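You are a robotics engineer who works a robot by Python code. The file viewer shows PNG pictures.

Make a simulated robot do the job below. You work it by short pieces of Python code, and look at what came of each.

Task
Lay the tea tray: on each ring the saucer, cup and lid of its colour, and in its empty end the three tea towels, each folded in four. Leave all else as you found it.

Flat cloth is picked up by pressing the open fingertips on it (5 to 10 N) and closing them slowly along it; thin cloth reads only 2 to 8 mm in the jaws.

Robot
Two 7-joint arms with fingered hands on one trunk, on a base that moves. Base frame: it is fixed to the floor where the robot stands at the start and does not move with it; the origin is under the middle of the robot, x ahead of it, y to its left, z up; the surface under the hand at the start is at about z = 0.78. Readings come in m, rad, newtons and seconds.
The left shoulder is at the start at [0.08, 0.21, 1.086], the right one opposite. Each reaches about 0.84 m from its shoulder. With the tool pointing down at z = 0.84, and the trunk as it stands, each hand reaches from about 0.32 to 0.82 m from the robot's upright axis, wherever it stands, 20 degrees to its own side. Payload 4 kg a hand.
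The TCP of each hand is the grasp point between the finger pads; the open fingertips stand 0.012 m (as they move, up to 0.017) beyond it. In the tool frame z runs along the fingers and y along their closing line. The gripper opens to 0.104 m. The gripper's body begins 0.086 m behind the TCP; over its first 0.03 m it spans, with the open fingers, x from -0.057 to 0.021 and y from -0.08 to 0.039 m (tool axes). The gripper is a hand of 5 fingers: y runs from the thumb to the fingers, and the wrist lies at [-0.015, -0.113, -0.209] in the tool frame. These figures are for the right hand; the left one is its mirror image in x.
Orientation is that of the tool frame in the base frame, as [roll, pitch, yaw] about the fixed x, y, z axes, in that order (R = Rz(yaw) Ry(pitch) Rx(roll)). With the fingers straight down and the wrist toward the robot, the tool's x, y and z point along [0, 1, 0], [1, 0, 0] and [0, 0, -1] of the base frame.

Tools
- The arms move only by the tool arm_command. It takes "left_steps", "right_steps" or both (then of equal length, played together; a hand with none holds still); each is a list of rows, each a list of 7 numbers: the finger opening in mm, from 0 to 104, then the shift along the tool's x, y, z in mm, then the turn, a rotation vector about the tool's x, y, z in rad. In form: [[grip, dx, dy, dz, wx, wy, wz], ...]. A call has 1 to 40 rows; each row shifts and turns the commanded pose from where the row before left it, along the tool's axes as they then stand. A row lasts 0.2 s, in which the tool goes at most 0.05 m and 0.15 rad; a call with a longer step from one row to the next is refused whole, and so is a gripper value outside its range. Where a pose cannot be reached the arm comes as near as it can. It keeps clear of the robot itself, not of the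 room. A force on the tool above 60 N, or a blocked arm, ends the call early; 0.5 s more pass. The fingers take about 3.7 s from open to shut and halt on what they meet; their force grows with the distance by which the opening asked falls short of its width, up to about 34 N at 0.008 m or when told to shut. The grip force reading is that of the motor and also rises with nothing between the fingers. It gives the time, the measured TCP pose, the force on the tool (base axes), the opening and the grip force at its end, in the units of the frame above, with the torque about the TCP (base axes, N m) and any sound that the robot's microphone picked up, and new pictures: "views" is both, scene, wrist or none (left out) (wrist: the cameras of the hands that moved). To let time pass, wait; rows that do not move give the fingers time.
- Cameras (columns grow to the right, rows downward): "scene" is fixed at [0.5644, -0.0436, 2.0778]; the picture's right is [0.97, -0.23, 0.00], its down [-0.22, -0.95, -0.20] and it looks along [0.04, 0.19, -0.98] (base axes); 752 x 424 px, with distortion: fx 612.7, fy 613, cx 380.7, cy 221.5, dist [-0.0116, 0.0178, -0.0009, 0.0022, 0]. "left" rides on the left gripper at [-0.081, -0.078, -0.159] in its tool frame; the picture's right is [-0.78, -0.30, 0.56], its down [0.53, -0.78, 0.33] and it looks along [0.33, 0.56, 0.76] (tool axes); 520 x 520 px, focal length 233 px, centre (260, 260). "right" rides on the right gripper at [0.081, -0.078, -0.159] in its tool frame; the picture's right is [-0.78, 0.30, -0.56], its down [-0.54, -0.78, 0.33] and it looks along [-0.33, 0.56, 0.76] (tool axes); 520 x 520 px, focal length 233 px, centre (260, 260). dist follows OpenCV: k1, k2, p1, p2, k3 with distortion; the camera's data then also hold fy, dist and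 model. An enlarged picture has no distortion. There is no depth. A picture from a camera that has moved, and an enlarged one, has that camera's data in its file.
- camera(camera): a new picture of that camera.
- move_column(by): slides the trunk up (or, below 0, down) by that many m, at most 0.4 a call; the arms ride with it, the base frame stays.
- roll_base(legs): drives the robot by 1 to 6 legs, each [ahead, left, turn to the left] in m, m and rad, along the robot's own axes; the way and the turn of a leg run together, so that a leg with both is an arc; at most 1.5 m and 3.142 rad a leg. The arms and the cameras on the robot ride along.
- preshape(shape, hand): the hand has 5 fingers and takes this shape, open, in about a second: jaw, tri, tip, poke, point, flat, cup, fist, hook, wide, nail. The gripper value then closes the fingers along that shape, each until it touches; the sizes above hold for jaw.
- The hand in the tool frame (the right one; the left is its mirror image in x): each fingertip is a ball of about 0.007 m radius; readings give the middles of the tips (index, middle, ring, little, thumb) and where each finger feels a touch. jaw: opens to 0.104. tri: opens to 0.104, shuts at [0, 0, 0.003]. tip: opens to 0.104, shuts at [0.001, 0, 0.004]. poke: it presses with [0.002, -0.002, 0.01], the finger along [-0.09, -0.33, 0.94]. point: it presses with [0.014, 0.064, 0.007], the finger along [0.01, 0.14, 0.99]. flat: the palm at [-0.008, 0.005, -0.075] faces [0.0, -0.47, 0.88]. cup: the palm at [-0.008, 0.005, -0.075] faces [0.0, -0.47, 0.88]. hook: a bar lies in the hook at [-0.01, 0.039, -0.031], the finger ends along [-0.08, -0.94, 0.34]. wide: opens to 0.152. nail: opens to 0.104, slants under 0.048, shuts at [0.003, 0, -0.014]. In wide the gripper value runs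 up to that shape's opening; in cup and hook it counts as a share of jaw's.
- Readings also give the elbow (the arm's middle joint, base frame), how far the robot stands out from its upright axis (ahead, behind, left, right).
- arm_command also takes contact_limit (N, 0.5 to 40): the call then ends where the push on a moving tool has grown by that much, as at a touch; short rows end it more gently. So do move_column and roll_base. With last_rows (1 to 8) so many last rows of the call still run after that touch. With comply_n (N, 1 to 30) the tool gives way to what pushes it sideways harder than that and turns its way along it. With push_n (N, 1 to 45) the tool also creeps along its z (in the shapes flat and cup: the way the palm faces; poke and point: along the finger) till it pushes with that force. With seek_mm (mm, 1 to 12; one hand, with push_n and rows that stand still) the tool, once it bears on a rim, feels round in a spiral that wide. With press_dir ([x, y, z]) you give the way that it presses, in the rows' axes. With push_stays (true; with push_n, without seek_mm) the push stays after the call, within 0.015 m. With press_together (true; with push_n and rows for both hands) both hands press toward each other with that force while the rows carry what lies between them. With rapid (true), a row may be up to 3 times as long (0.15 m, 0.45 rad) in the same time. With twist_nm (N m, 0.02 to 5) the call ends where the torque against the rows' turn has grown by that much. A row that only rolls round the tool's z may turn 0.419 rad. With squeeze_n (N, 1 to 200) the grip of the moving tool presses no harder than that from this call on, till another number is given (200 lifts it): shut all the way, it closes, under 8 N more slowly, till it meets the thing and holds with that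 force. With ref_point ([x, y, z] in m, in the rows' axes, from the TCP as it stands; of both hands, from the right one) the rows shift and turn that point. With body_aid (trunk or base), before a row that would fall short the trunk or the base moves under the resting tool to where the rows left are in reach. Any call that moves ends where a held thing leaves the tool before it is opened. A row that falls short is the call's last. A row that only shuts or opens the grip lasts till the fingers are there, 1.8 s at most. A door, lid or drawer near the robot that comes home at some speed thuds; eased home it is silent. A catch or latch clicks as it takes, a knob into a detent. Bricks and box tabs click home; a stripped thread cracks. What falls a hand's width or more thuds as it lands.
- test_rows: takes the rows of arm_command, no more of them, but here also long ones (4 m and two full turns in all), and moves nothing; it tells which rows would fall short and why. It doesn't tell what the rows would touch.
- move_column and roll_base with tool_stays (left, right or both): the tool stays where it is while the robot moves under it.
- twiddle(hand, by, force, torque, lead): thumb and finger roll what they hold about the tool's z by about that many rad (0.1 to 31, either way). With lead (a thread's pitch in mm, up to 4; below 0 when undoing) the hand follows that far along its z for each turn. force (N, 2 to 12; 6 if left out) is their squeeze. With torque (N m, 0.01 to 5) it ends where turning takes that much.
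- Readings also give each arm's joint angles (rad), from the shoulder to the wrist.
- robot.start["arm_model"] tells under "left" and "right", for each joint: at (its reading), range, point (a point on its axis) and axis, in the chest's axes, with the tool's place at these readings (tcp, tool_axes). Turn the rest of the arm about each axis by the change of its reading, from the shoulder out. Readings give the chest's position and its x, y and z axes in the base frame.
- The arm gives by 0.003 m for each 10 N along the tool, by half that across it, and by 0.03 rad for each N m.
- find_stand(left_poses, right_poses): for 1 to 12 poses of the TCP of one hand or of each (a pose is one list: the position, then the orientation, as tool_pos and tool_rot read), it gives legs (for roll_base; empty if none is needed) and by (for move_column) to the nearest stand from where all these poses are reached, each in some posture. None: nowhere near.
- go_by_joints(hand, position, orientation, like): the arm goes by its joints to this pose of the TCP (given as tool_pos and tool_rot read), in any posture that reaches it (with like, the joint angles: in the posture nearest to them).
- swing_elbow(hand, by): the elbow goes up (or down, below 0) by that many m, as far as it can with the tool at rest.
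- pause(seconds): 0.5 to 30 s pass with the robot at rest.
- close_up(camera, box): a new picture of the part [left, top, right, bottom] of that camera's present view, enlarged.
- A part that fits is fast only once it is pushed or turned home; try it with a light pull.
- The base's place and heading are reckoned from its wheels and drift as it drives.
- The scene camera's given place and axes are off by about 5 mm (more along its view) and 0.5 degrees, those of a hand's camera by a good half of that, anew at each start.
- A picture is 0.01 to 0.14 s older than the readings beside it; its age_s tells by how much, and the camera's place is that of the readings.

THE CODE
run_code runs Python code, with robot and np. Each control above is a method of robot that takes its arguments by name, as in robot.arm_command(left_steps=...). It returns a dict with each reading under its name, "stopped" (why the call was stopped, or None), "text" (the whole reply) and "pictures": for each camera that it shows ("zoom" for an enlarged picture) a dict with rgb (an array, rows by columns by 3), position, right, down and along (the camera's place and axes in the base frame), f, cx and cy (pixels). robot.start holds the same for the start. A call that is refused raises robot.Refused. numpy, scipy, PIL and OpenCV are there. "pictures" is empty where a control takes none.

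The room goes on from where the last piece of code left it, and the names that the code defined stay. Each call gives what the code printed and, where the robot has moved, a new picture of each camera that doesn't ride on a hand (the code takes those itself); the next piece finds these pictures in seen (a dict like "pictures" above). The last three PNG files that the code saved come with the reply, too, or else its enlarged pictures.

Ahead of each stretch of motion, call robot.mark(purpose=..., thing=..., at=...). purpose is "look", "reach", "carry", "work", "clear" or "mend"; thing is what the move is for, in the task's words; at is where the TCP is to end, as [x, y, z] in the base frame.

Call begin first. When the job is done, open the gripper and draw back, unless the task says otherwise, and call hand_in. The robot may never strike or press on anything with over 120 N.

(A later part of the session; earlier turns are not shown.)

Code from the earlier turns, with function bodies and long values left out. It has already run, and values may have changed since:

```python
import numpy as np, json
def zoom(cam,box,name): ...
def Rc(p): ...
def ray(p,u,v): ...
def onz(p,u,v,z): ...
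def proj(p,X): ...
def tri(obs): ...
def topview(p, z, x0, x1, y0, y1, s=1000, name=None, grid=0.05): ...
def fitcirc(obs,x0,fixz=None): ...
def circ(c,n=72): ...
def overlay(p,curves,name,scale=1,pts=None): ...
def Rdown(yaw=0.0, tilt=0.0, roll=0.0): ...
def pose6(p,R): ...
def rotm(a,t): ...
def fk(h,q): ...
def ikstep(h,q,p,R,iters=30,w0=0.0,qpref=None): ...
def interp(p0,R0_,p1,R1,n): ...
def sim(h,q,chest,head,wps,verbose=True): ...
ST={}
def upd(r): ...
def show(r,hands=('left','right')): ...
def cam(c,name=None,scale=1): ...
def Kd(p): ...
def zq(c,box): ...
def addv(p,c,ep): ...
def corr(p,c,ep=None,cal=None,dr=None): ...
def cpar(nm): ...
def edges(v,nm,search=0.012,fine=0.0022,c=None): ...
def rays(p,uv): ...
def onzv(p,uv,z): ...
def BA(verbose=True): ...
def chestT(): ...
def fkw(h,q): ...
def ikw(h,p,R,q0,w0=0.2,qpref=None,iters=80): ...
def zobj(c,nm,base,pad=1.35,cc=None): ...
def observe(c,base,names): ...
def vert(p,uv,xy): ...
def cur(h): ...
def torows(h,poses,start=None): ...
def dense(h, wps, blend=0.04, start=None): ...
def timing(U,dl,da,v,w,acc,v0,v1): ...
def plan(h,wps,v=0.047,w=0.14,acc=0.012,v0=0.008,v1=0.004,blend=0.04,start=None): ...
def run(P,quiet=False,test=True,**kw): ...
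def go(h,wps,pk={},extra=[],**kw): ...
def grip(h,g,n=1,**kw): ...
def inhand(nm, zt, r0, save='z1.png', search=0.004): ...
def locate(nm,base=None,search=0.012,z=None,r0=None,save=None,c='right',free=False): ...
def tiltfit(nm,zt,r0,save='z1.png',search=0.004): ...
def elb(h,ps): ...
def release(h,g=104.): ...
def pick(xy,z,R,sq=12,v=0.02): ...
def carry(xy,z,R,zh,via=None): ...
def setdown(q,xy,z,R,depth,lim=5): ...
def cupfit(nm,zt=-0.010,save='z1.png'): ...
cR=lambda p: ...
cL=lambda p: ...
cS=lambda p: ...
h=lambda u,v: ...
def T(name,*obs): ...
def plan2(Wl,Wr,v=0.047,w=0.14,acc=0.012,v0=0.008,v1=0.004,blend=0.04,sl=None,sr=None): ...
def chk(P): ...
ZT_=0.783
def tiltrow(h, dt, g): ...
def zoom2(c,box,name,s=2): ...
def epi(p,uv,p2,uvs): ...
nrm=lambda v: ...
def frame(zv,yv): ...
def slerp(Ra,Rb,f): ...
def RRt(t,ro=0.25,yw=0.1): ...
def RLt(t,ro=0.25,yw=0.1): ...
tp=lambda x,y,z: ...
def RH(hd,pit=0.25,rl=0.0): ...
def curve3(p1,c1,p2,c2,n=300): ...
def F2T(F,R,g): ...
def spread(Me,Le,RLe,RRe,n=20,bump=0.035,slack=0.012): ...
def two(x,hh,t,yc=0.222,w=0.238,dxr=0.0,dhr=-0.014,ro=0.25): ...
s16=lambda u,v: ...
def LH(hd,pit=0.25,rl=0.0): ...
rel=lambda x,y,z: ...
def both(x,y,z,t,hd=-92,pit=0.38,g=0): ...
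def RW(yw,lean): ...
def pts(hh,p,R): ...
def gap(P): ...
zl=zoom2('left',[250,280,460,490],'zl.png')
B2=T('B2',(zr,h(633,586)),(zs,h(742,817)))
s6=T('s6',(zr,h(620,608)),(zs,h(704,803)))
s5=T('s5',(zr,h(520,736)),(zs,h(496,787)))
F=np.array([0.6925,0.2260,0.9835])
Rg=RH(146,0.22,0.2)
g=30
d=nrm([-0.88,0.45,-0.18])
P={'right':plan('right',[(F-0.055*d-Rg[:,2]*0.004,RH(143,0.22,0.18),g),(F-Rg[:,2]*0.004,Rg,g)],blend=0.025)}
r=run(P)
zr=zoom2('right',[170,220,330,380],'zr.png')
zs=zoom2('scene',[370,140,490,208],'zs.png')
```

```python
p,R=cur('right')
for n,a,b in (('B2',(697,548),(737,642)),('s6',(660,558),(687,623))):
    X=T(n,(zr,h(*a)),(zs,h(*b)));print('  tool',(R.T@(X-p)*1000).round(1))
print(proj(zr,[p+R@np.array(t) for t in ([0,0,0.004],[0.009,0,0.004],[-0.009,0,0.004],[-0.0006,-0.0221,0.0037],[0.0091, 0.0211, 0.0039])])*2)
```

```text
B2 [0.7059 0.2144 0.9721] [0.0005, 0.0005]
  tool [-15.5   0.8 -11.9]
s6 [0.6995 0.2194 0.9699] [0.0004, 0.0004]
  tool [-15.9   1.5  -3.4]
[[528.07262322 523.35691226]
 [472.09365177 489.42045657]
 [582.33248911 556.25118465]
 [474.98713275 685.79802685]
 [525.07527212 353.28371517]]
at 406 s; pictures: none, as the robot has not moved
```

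```python
r=grip('right',0,squeeze_n=20)
print(r.get('right_touch'))
zr=zoom2('right',[170,220,330,380],'zr.png');zs=zoom2('scene',[370,140,490,208],'zs.png')
pl_,Rl_=cur('left');pr_,Rr_=cur('right');print(np.linalg.norm(pl_-pr_), np.linalg.norm(pl_+Rl_[:,2]*0.004-pr_-Rr_[:,2]*0.004))
```

```text
t 408.4 stopped None
 right pos [0.6951, 0.2241, 0.9849] rot [-2.417, -1.279, 1.805] F [-1.4, 1.2, -1.4] gap 0.0000 gf 19.7 elb [0.571, -0.1819, 1.029] q [0.646, 1.108, -1.447, 1.332, 2.354, -1.241, 0.126]
 left_mean force: [1.65, 1.99, -0.53]
 right_mean force: [-1.45, 1.16, -1.58]
 right joints allow a turn about the tool's z of: [2.094, -1.396]
 tips [[0.0116, 0.0006, 0.0042], [-0.0096, 0.0021, 0.0052], [-0.0254, -0.0075, -0.0604], [-0.0363, -0.0082, -0.0675], [-0.0013, -0.0037, 0.0045]]
None
0.28275850119846097 0.27949282476648135
at 409 s; pictures: scene, zr.png, zs.png
```

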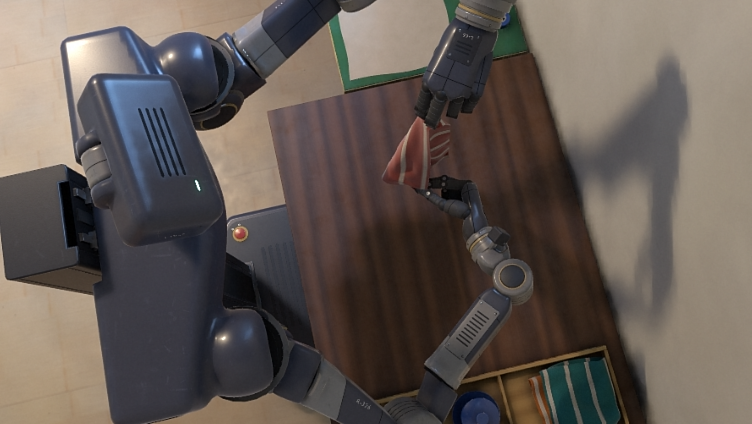

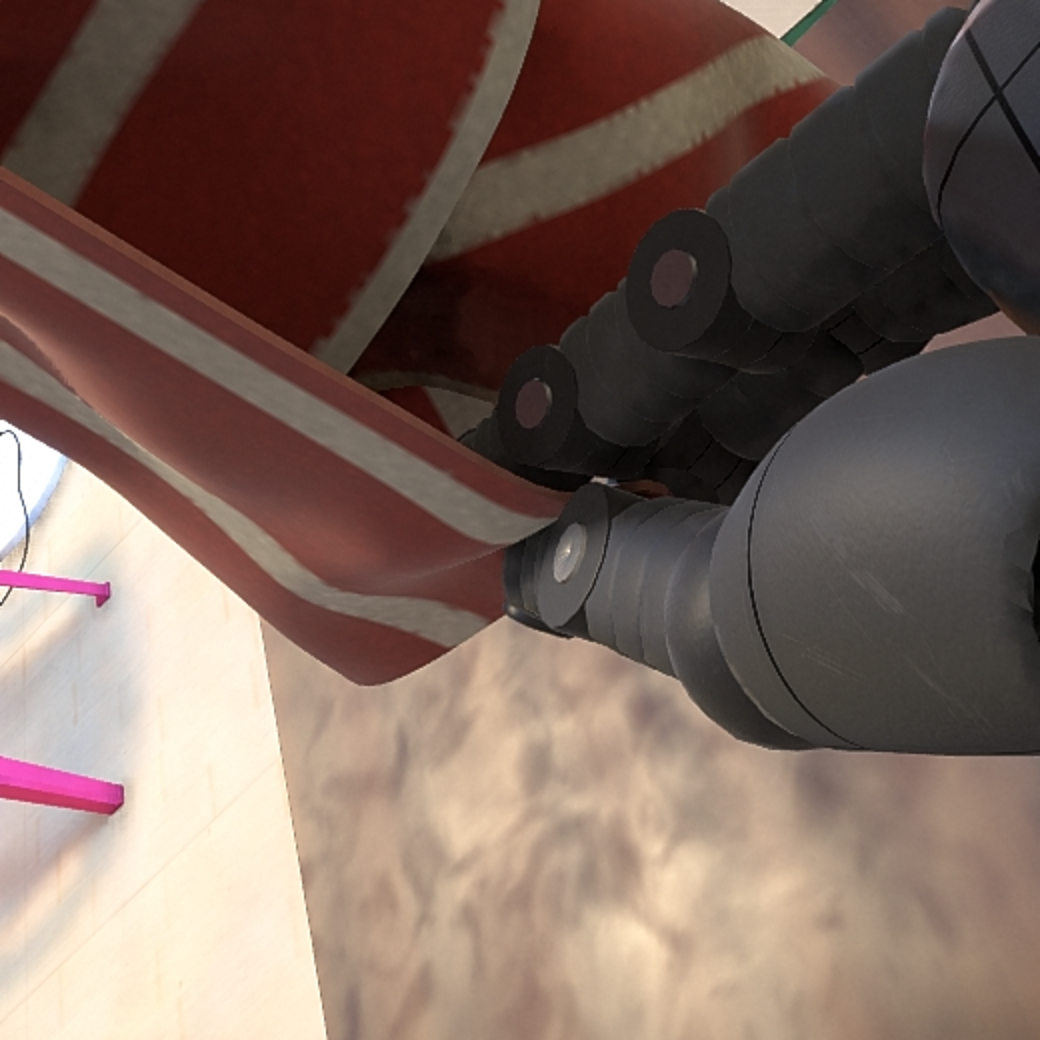

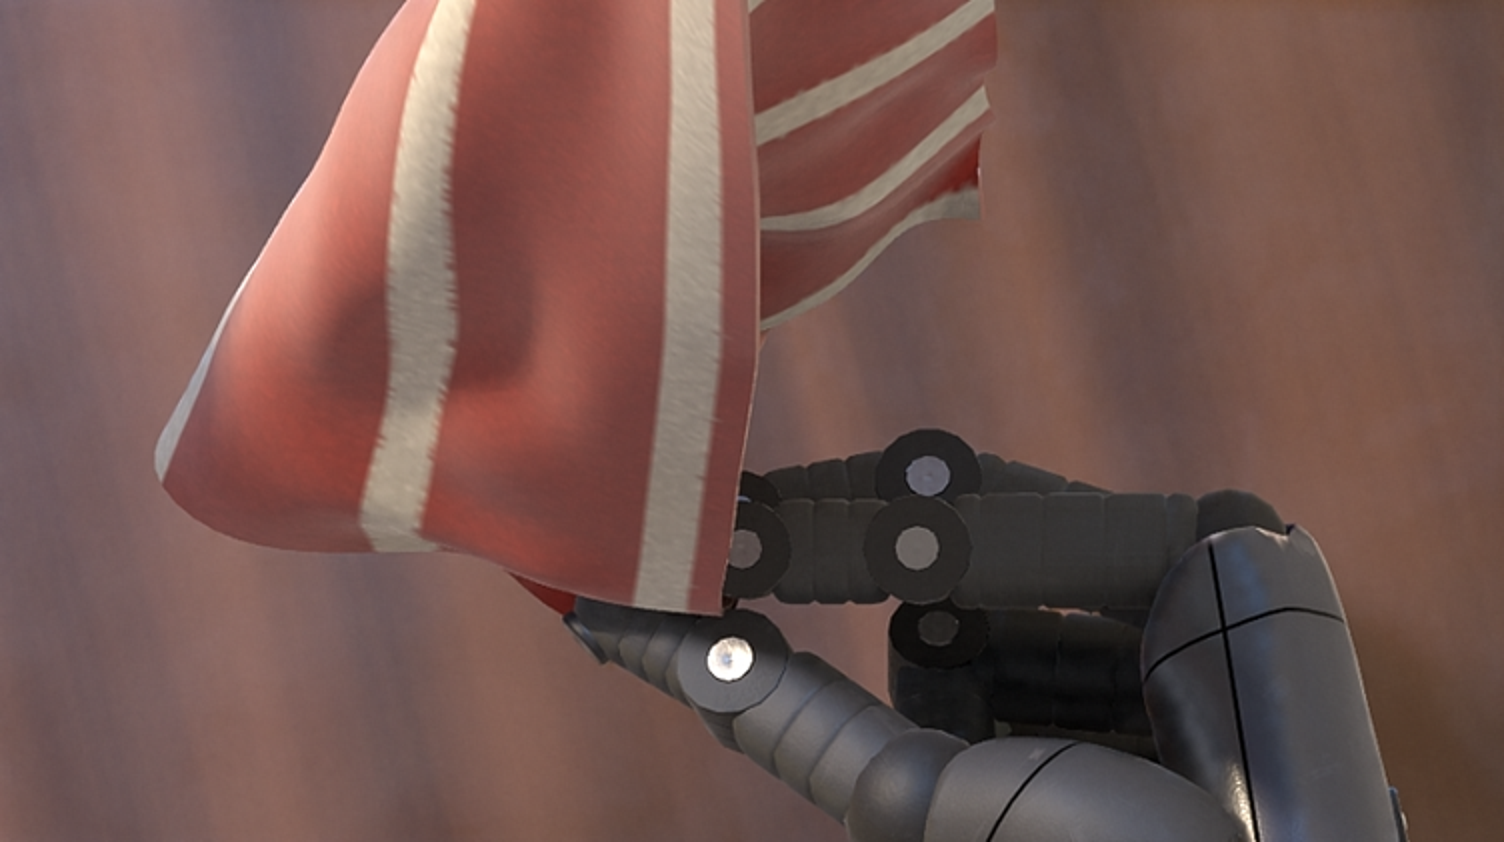

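```python
zl=zoom2('left',[225,260,315,350],'zl.png');zs=zoom2('scene',[395,100,475,145],'zs.png')
print(ST['left_fingertips'])
```

```text
[[-0.0086, 0.0068, 0.0032], [0.0094, 0.0082, 0.0016], [0.0244, -0.004, -0.0644], [0.0374, -0.0042, -0.0701], [0.0002, -0.0029, 0.0007]]
at 410 s; pictures: zl.png, zs.png
```

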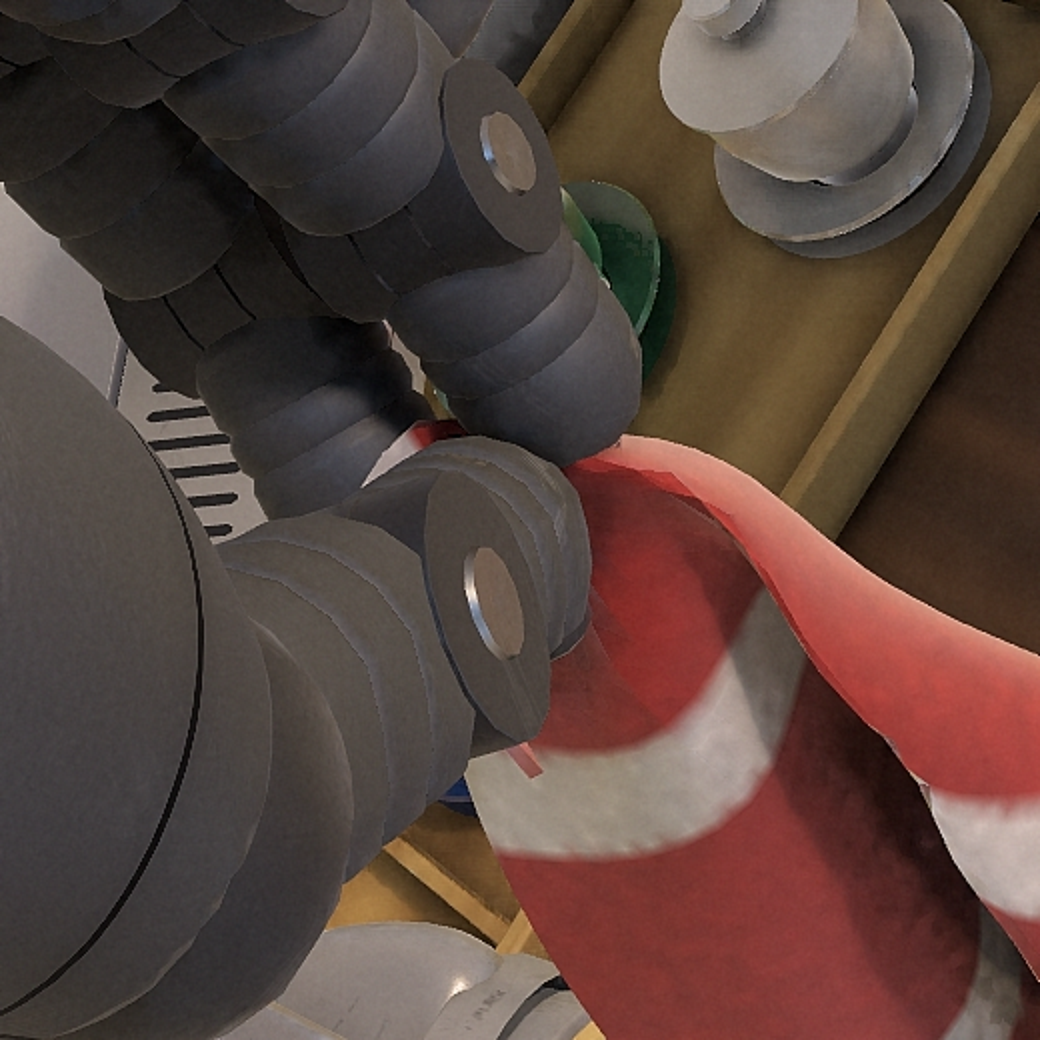

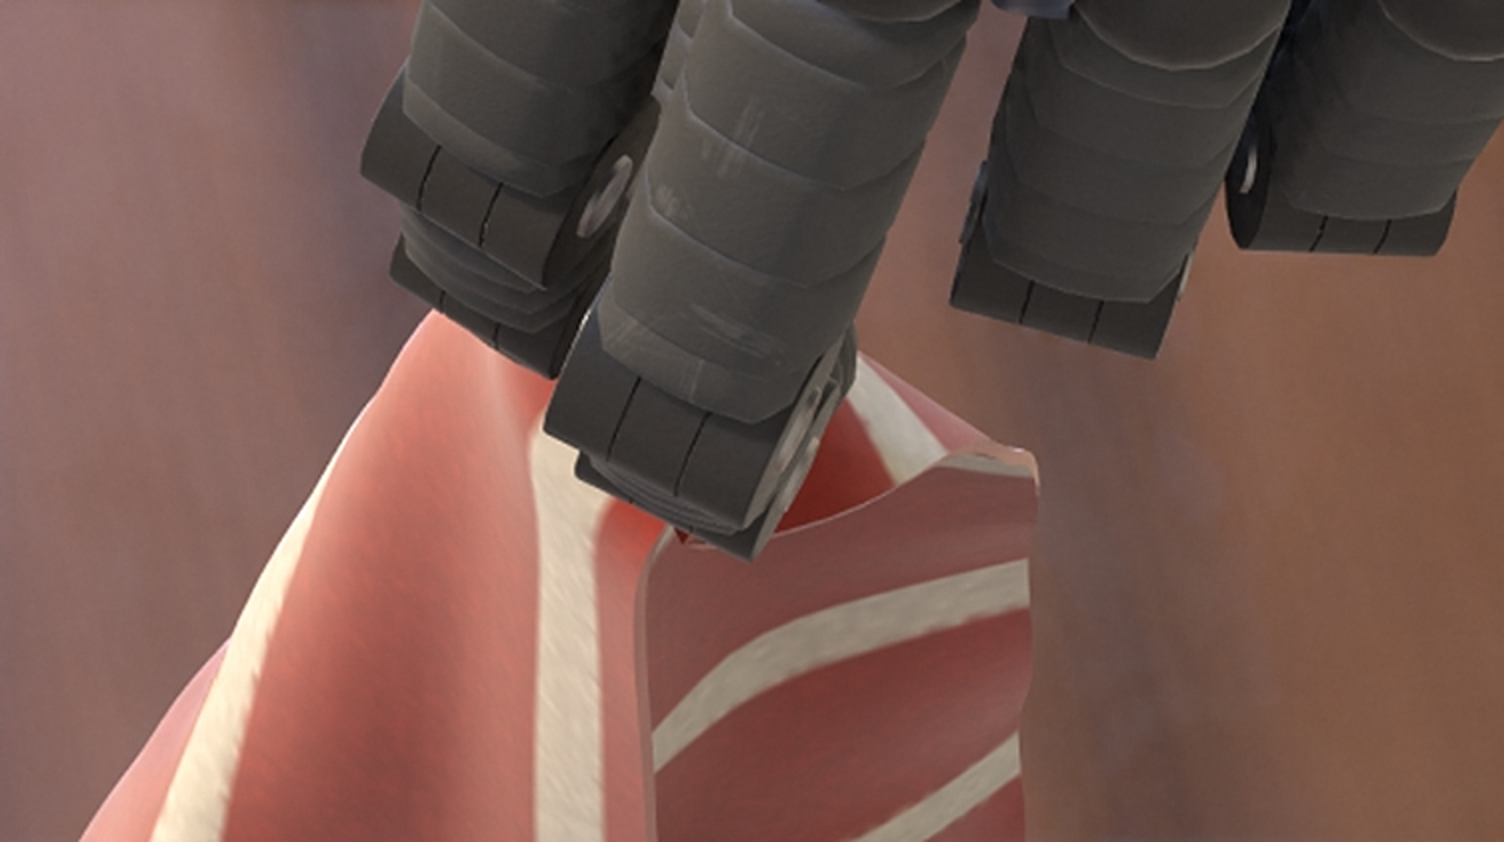

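```python
for Me,t in (((0.69,0.22,1.10),0.1),((0.70,0.22,1.10),0.2),((0.72,0.22,1.10),0.2)):
    P=spread(Me,0.280,RLt(t),RRt(t),n=22)
    chk(P);print(gap(P), max(np.linalg.norm(np.array(r_[4:])) for hh in P for r_ in torows(hh,P[hh])))
```

```text
L0 0.28275850119846097
22 rows: every row is in reach
left elbow y 0.53..0.70 zmin 1.20 end [0.4  0.69 1.27] [ 1.37  1.95 -1.13  2.21  1.68 -1.02  1.03] err 0.000
right elbow y -0.29..-0.19 zmin 1.03 end [ 0.42 -0.26  1.32] [ 1.3   2.13 -1.17  2.22  1.69 -0.92  1.2 ] err 0.000
0.22106832012339345 0.12425498298584431
L0 0.28275850119846097
22 rows: every row is in reach
left elbow y 0.53..0.71 zmin 1.19 end [0.4  0.7  1.25] [ 1.38  1.89 -1.15  2.26  1.53 -0.97  1.08] err 0.000
right elbow y -0.29..-0.19 zmin 1.03 end [ 0.42 -0.26  1.32] [ 1.32  2.12 -1.2   2.27  1.52 -0.84  1.3 ] err 0.000
0.22427135232935533 0.12324946977072097
L0 0.28275850119846097
22 rows: every row is in reach
left elbow y 0.53..0.70 zmin 1.19 end [0.42 0.7  1.25] [ 1.32  1.89 -1.19  2.2   1.5  -0.96  1.06] err 0.000
right elbow y -0.29..-0.19 zmin 1.03 end [ 0.43 -0.26  1.31] [ 1.26  2.11 -1.26  2.21  1.5  -0.83  1.27] err 0.000
0.22427135232935533 0.12324946977072097
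at 410 s; pictures: scene
```

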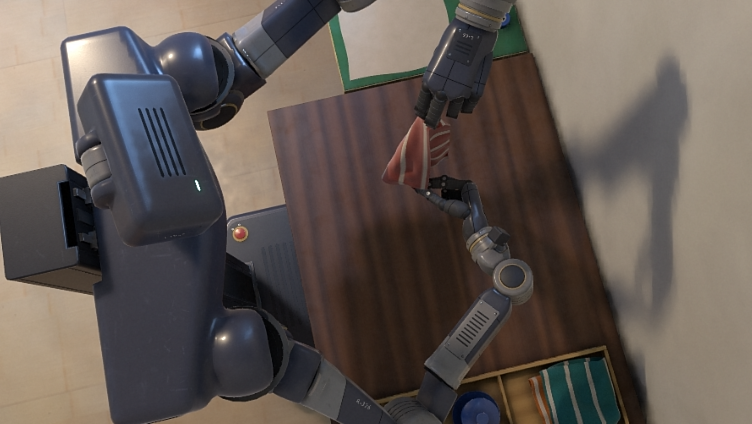

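```python
P=spread((0.69,0.22,1.10),0.280,RLt(0.15),RRt(0.15),n=20)
robot.mark(purpose='work',thing='red tea towel',at=[0.69,0.08,1.10])
r=run(P)
robot.pause(seconds=0.8)
ps=cS(cam('scene','s.png',2));pl=cL(cam('left','l.png',2));pr=cR(cam('right','r.png',2))
```

```text
L0 0.28275850119846097
t 414.6 stopped None
 left pos [0.6903, 0.3609, 1.1001] rot [2.98, 0.245, 1.428] F [1.7, -1.5, 0.4] gap 0.0045 gf 18.1 elb [0.421, 0.704, 1.22] q [1.318, 1.785, -1.066, 2.258, 1.531, -1.152, 1.066]
 right pos [0.6902, 0.0814, 1.0997] rot [2.987, -0.242, 1.708] F [-0.4, 3.7, -0.3] gap 0.0000 gf 20.0 elb [0.489, -0.28, 1.197] q [1.103, 1.71, -1.023, 2.267, 1.403, -1.351, 1.218]
 left joints allow a turn about the tool's z of: [2.793, 0.0]
 right joints allow a turn about the tool's z of: [0.0, -2.967]
at 417 s; pictures: scene, s.png, l.png, r.png
```

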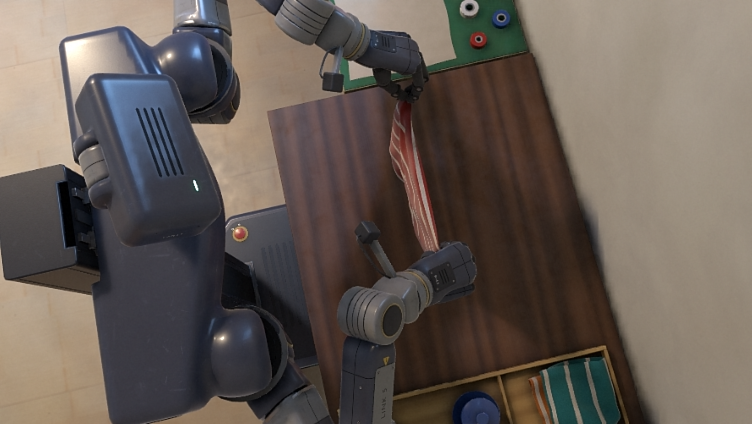

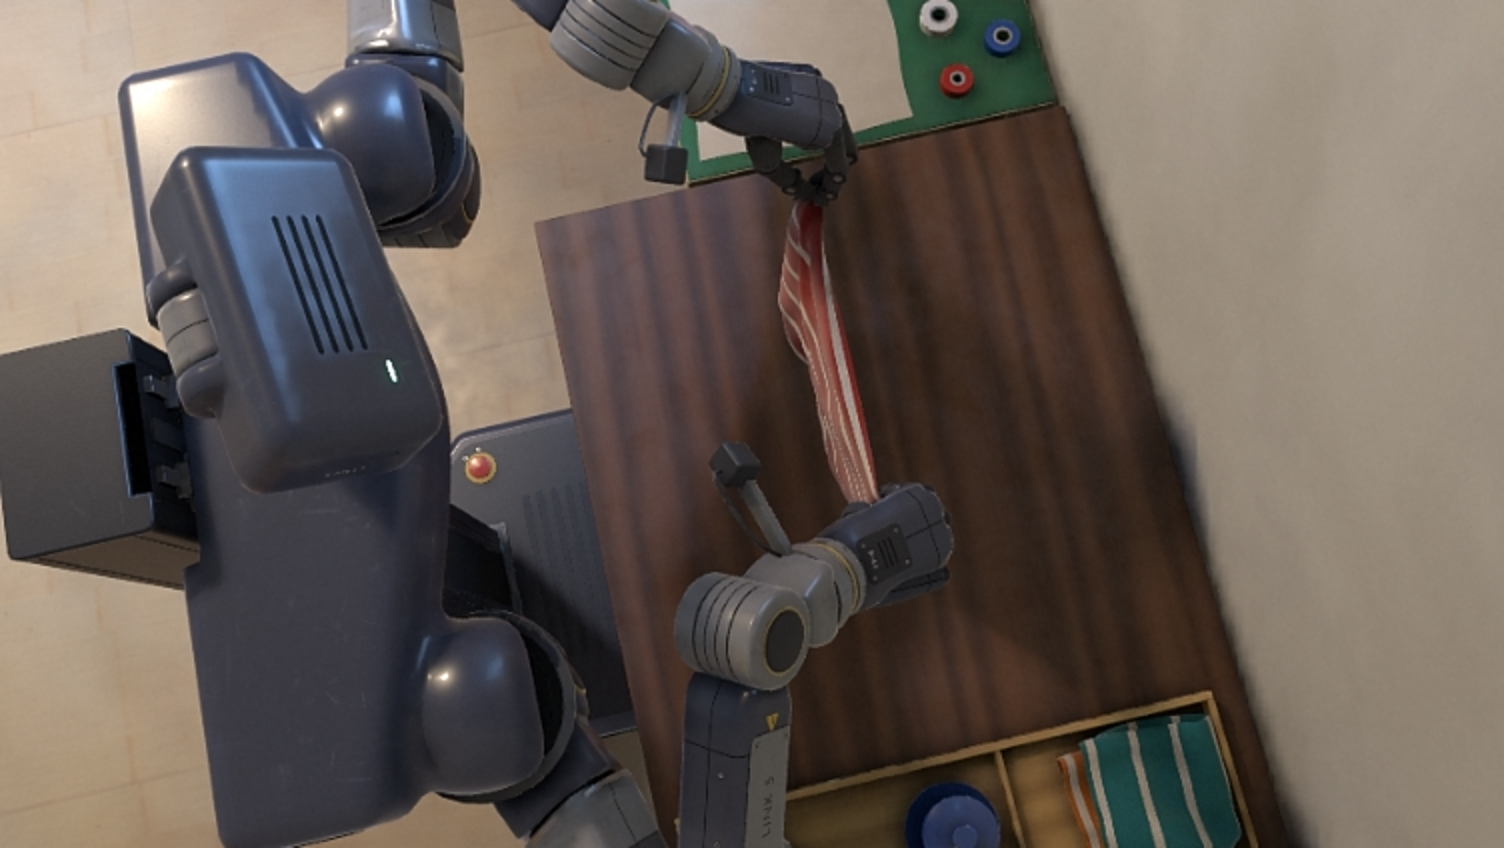

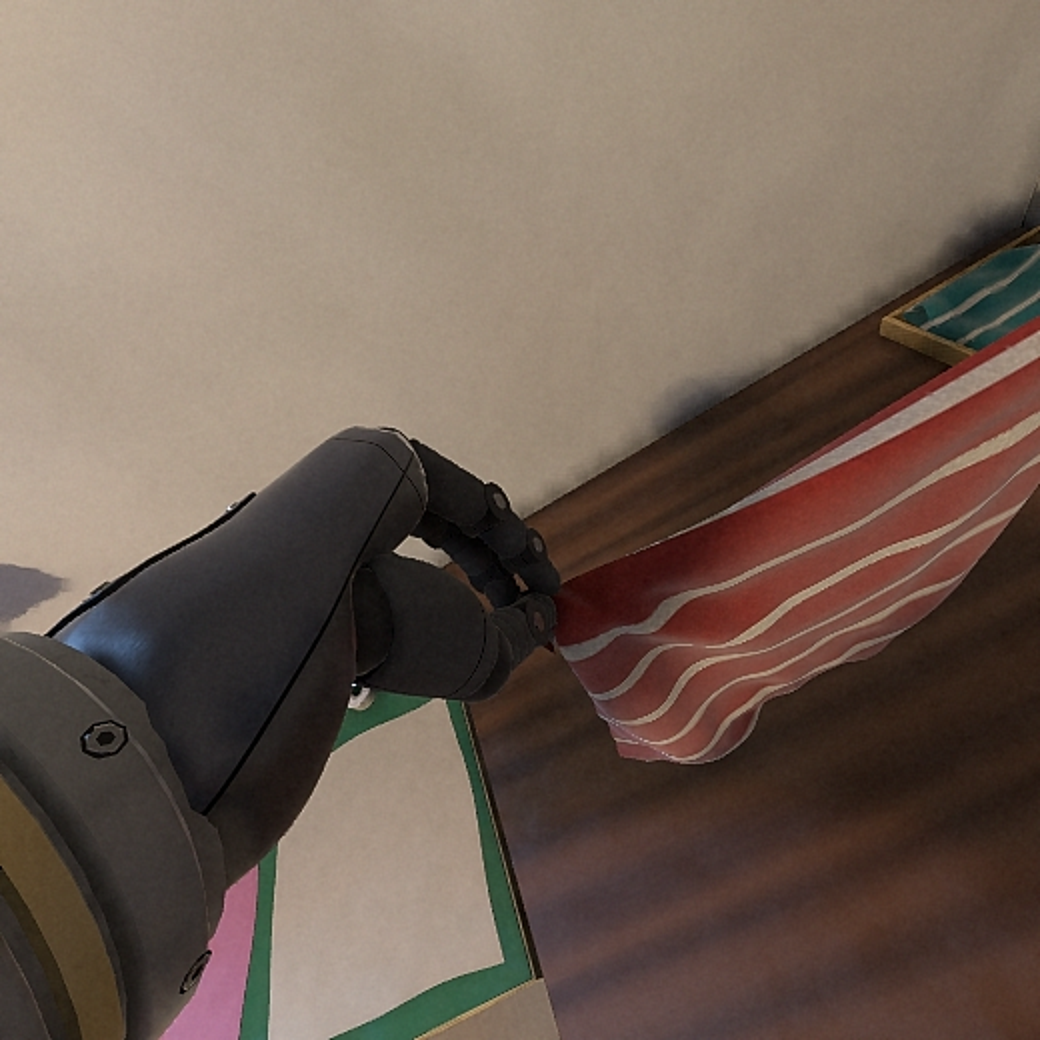

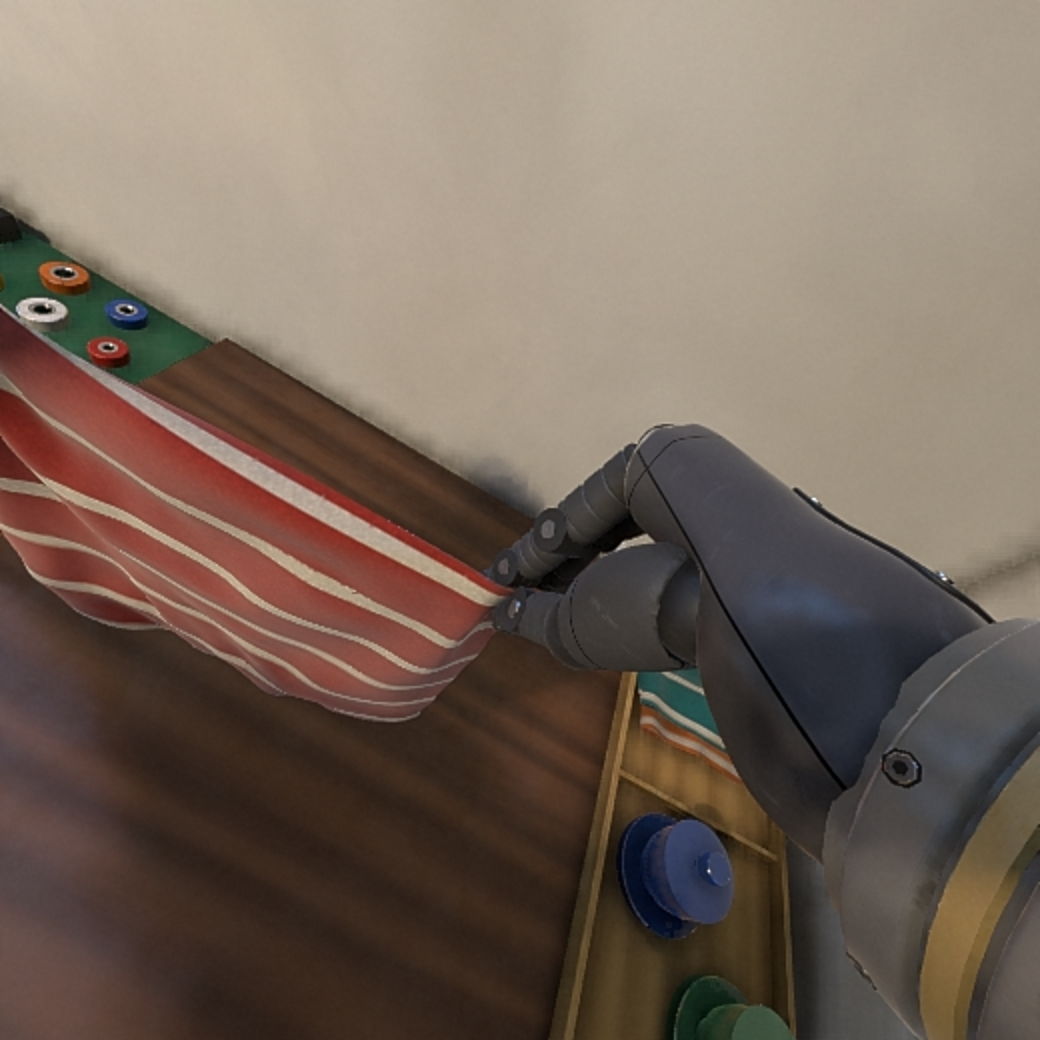

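```python
zl=zoom2('left',[260,150,520,410],'zl.png');zr=zoom2('right',[0,130,260,390],'zr.png');zs=zoom2('scene',[270,85,590,265],'zs.png')
```

```text
at 417 s; pictures: zl.png, zr.png, zs.png
```

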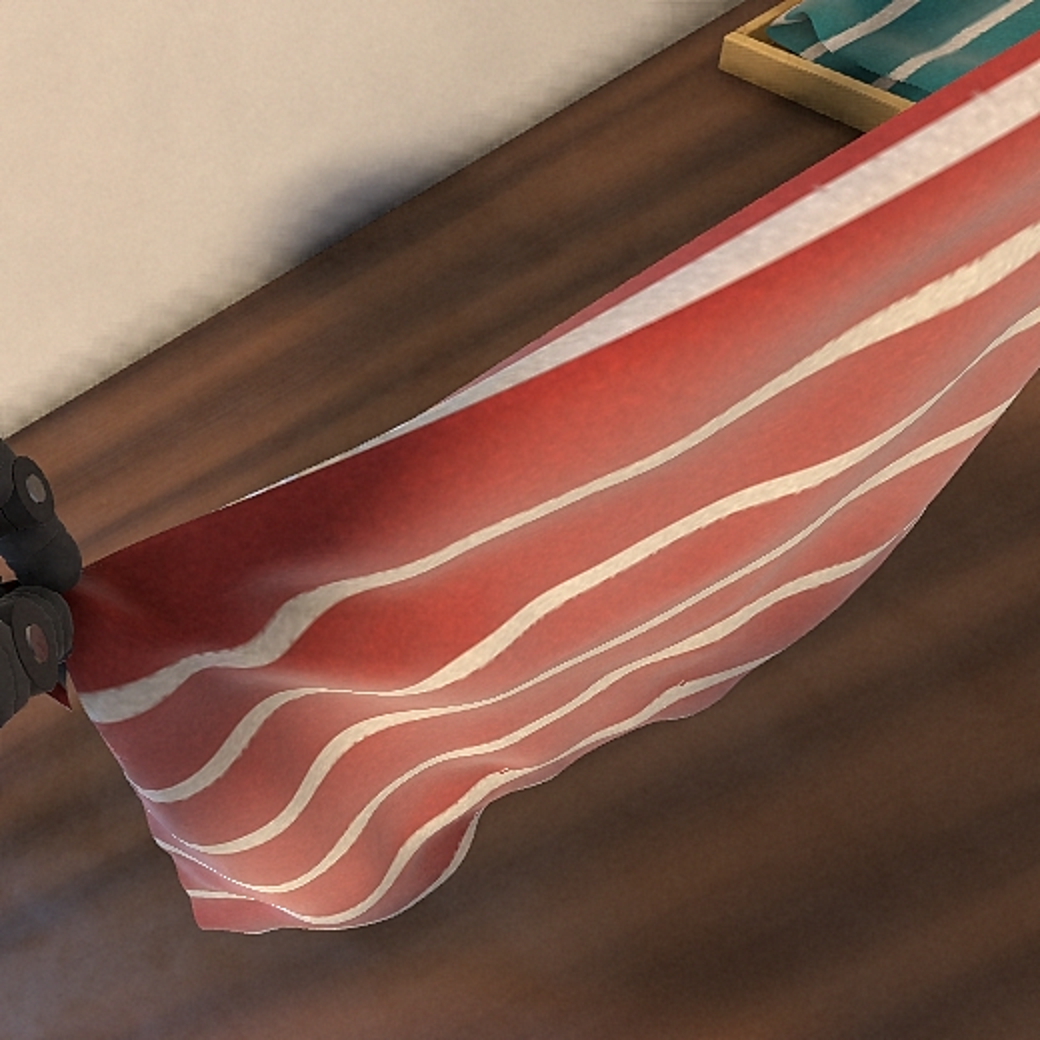

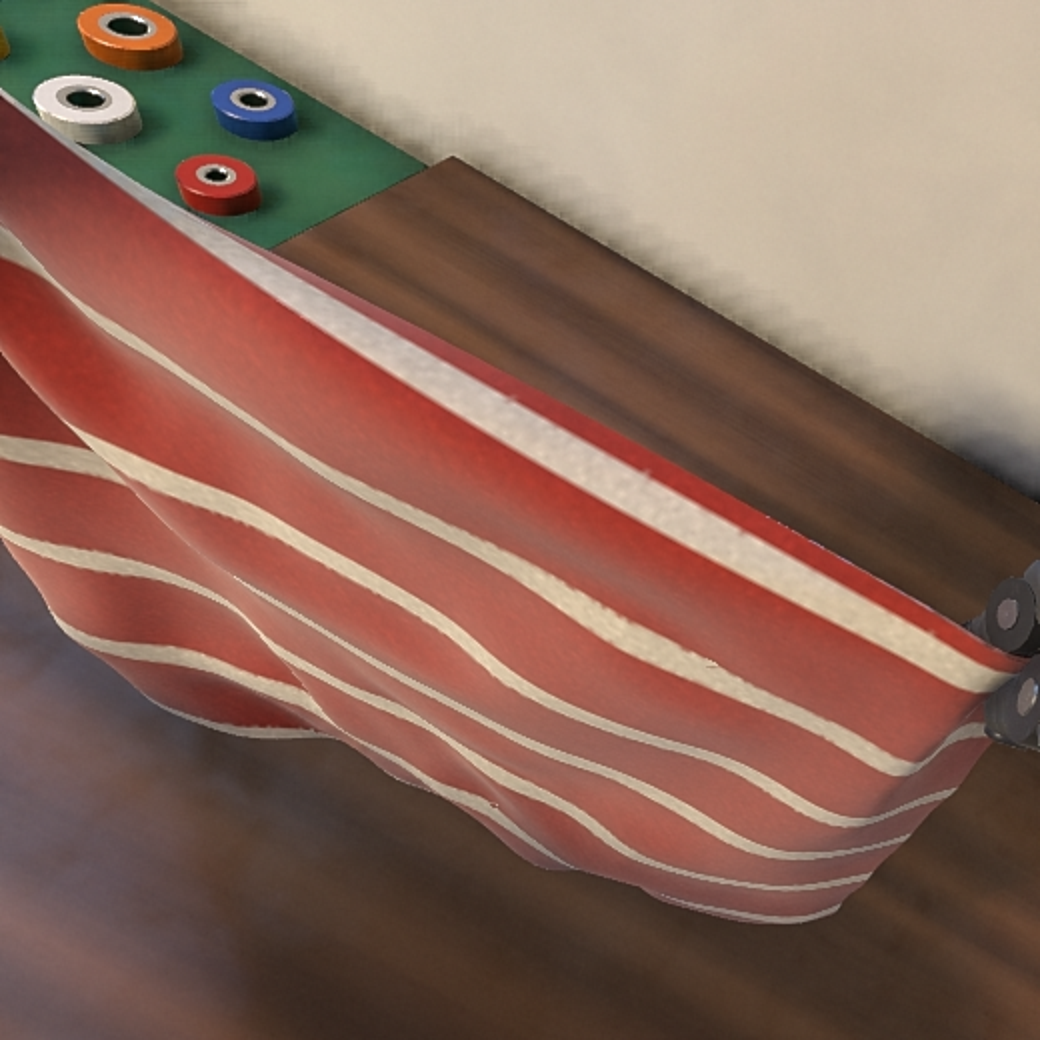

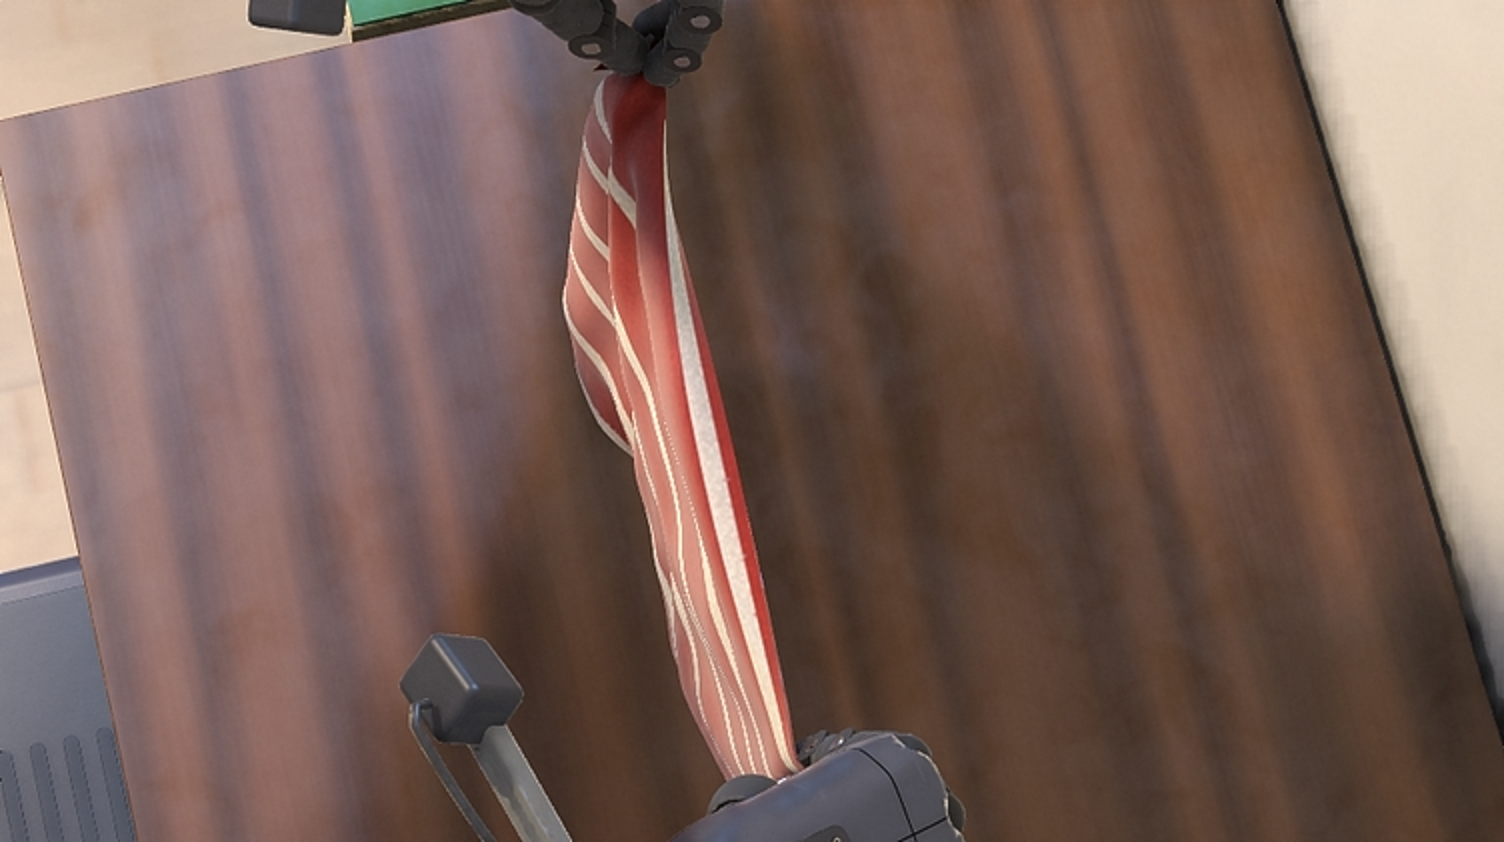

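```python
print('s5');E=curve3(zl,[(400,574),(500,527),(600,484),(700,435),(800,375),(900,313),(1000,260)],zr,[(0,238),(50,280),(100,322),(200,385),(300,458),(400,510),(500,562),(600,615),(700,670),(800,712),(900,768)])
print('s3');E=curve3(zl,[(520,690),(600,648),(700,594),(800,535),(900,470),(1000,410)],zr,[(236,577),(300,620),(400,682),(500,738),(600,775),(700,822),(760,853),(820,853),(900,842)])
print('s1');E=curve3(zl,[(380,885),(420,838),(470,795),(520,772),(600,738),(680,695),(760,662)],zr,[(60,622),(100,645),(200,662),(300,697),(340,730),(400,768),(470,800),(520,835),(570,866)])
print('A');E=curve3(zl,[(400,912),(440,882),(465,850),(478,815)],zr,[(150,700),(200,722),(250,733),(320,734)])
X=T('tipB1',(zl,h(68,706)),(zs,h(595,69)));p,R=cur('left');print((R.T@(X-p)*1000).round(1))
X=T('s5L',(zl,h(88,707)),(zs,h(603,85)));print((R.T@(X-p)*1000).round(1))
```

```text
s5
(400, 574) [ 91. 315.] [0.6787 0.2853 1.0627] 0.0000
(500, 527) [535. 581.] [0.7301 0.2218 0.9455] 0.0000
(600, 484) [361. 490.] [0.6837 0.2311 1.0417] 0.0000
(700, 435) [299. 457.] [0.668  0.2254 1.0747] 0.0001
(800, 375) [393. 506.] [0.6677 0.2048 1.0768] 0.0000
(900, 313) [532. 579.] [0.6718 0.1774 1.07  ] 0.0000
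(1000, 260) [206. 389.] [0.6461 0.2086 1.1269] 0.0000
s3
(520, 690) [351. 652.] [0.684  0.2506 0.9366] 0.0000
(600, 648) [343. 647.] [0.6719 0.2359 0.9759] 0.0000
(700, 594) [303. 622.] [0.6581 0.2258 1.0217] 0.0000
(800, 535) [556. 759.] [0.6742 0.1722 0.9711] 0.0000
(900, 470) [637. 792.] [0.6735 0.1463 0.9811] 0.0000
(1000, 410) [721. 833.] [0.6731 0.1202 0.9861] 0.0000
s1
(380, 885) [117. 648.] [0.6625 0.3196 0.8997] 0.0000
(420, 838) [189. 660.] [0.6685 0.3    0.9024] 0.0000
(470, 795) [265. 685.] [0.6732 0.2777 0.9009] 0.0000
(520, 772) [445. 788.] [0.6963 0.2394 0.7984] 0.0000
(600, 738) [218. 668.] [0.6521 0.2529 0.9775] 0.0000
(680, 695) [531. 842.] [0.6806 0.1856 0.8533] 0.0000
(760, 662) [194. 661.] [0.6387 0.2311 1.0288] 0.0000
A
(400, 912) [150. 700.] [0.6601 0.3175 0.865 ] 0.0015
(440, 882) [190. 718.] [0.6604 0.3002 0.8719] 0.0000
(465, 850) [254. 733.] [0.6674 0.2854 0.8621] 0.0000
(478, 815) [308. 734.] [0.6763 0.2734 0.8579] 0.0000
tipB1 [0.6759 0.3589 1.089 ] [0.001, 0.001]
[ -1.2 -15.7   9.4]
s5L [0.6788 0.3566 1.0783] [0.0012, 0.0012]
[ -0.4 -14.3  20.5]
at 417 s; pictures: none, as the robot has not moved
```

```python
s6s=[(665,170),(672,230),(686,320),(703,420),(722,510),(745,620),(768,710),(790,765)]
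print('s6 L');E=curve3(zl,[(300,475),(400,428),(500,382),(600,328),(700,275),(800,218),(900,162),(1000,107)],zs,s6s)
print('s6 R');E=curve3(zr,[(100,165),(200,235),(300,303),(400,368),(500,425),(600,478),(700,535),(800,590),(900,640),(980,680)],zs,s6s)
# right side edge: chain of stripe ends
p,R=cur('right');prev=p+R[:,2]*0.004
for uv,d in (((985,730),0.036),((955,792),0.045),((905,840),0.045),((868,878),0.045),((840,908),0.045)):
    o,r_=ray(zr,*h(*uv));b=(prev-o)@r_;c=np.linalg.norm(prev-o)**2-b*b;t=b+np.sqrt(max(d*d-c,0));prev=o+t*r_;print(prev.round(4))
p,R=cur('left');prev=np.array([0.6788,0.3566,1.0783])
for uv,d in (((137,792),0.045),((152,812),0.045),((157,843),0.045),((188,893),0.045),((198,928),0.04)):
    o,r_=ray(zl,*h(*uv));b=(prev-o)@r_;c=np.linalg.norm(prev-o)**2-b*b;t=b+np.sqrt(max(d*d-c,0));prev=o+t*r_;print(prev.round(4))
```

```text
s6 L
(300, 475) [669. 202.] [0.6879 0.297  1.1023] 0.0001
(400, 428) [676. 255.] [0.6855 0.2768 1.1031] 0.0002
(500, 382) [684. 309.] [0.6838 0.2567 1.1022] 0.0000
(600, 328) [693. 360.] [0.6821 0.2373 1.104 ] 0.0000
(700, 275) [701. 408.] [0.6804 0.219  1.1057] 0.0001
(800, 218) [711. 456.] [0.6793 0.2008 1.1074] 0.0001
(900, 162) [721. 506.] [0.6787 0.1824 1.108 ] 0.0001
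(1000, 107) [731. 551.] [0.6777 0.1653 1.1091] 0.0001
s6 R
(100, 165) [676. 257.] [0.6856 0.2762 1.1027] 0.0000
(200, 235) [685. 315.] [0.6836 0.2545 1.1022] 0.0001
(300, 303) [695. 374.] [0.6819 0.2328 1.1017] 0.0002
(400, 368) [705. 432.] [0.6804 0.2112 1.1017] 0.0001
(500, 425) [717. 488.] [0.6795 0.19   1.103 ] 0.0002
(600, 478) [729. 545.] [0.6781 0.1682 1.1066] 0.0002
(700, 535) [741. 601.] [0.6772 0.1473 1.1081] 0.0003
(800, 590) [755. 659.] [0.6767 0.1264 1.1095] 0.0002
(900, 640) [770. 716.] [0.6769 0.1057 1.1112] 0.0002
(980, 680) [788. 761.] [0.6792 0.0891 1.1094] 0.0003
[0.6985 0.0764 1.0612]
[0.7025 0.0698 1.0169]
[0.7024 0.0709 0.9719]
[0.7028 0.0711 0.9269]
[0.704  0.0707 0.8819]
[0.6764 0.3621 1.0337]
[0.6865 0.3667 0.9901]
[0.6931 0.3753 0.9464]
[0.688  0.3792 0.9019]
[0.6864 0.3868 0.8626]
at 417 s; pictures: none, as the robot has not moved
```

```python
kw=dict(yc=0.221,w=0.281,dhr=0.013)
W=[two(0.70,0.250,0.15,**kw),two(0.765,0.228,0.18,**kw),two(0.885,0.113,0.32,**kw)]
P=plan2([w[0] for w in W],[w[1] for w in W],v=0.022,blend=0.02)
chk(P)
robot.mark(purpose='work',thing='red tea towel',at=[0.885,0.08,ZT_+0.126])
r=run(P)
ps=cS(cam('scene','s.png',2));pl=cL(cam('left','l.png',2));pr=cR(cam('right','r.png',2))
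```

```text
15 rows: every row is in reach
left elbow y 0.66..0.71 zmin 1.07 end [0.51 0.66 1.07] [ 0.96  1.25 -1.71  1.66  0.63 -0.6   1.03] err 0.000
right elbow y -0.28..-0.24 zmin 1.06 end [ 0.53 -0.24  1.06] [ 0.88  1.22 -1.64  1.69  0.56 -0.72  1.08] err 0.000
t 420.0 stopped None
 left pos [0.883, 0.3607, 0.8952] rot [2.82, 0.237, 1.39] F [1.6, -3.5, 1.3] gap 0.0045 gf 18.3 elb [0.511, 0.66, 1.074] q [0.962, 1.251, -1.709, 1.674, 0.63, -0.613, 1.03]
 right pos [0.8843, 0.0806, 0.9091] rot [2.814, -0.24, 1.754] F [0.2, 4.4, 0.2] gap 0.0000 gf 19.9 elb [0.529, -0.236, 1.058] q [0.895, 1.201, -1.628, 1.702, 0.574, -0.728, 1.056]
 left joints allow a turn about the tool's z of: [0.349, -2.793]
 right joints allow a turn about the tool's z of: [2.618, -0.524]
at 420 s; pictures: scene, s.png, l.png, r.png
```

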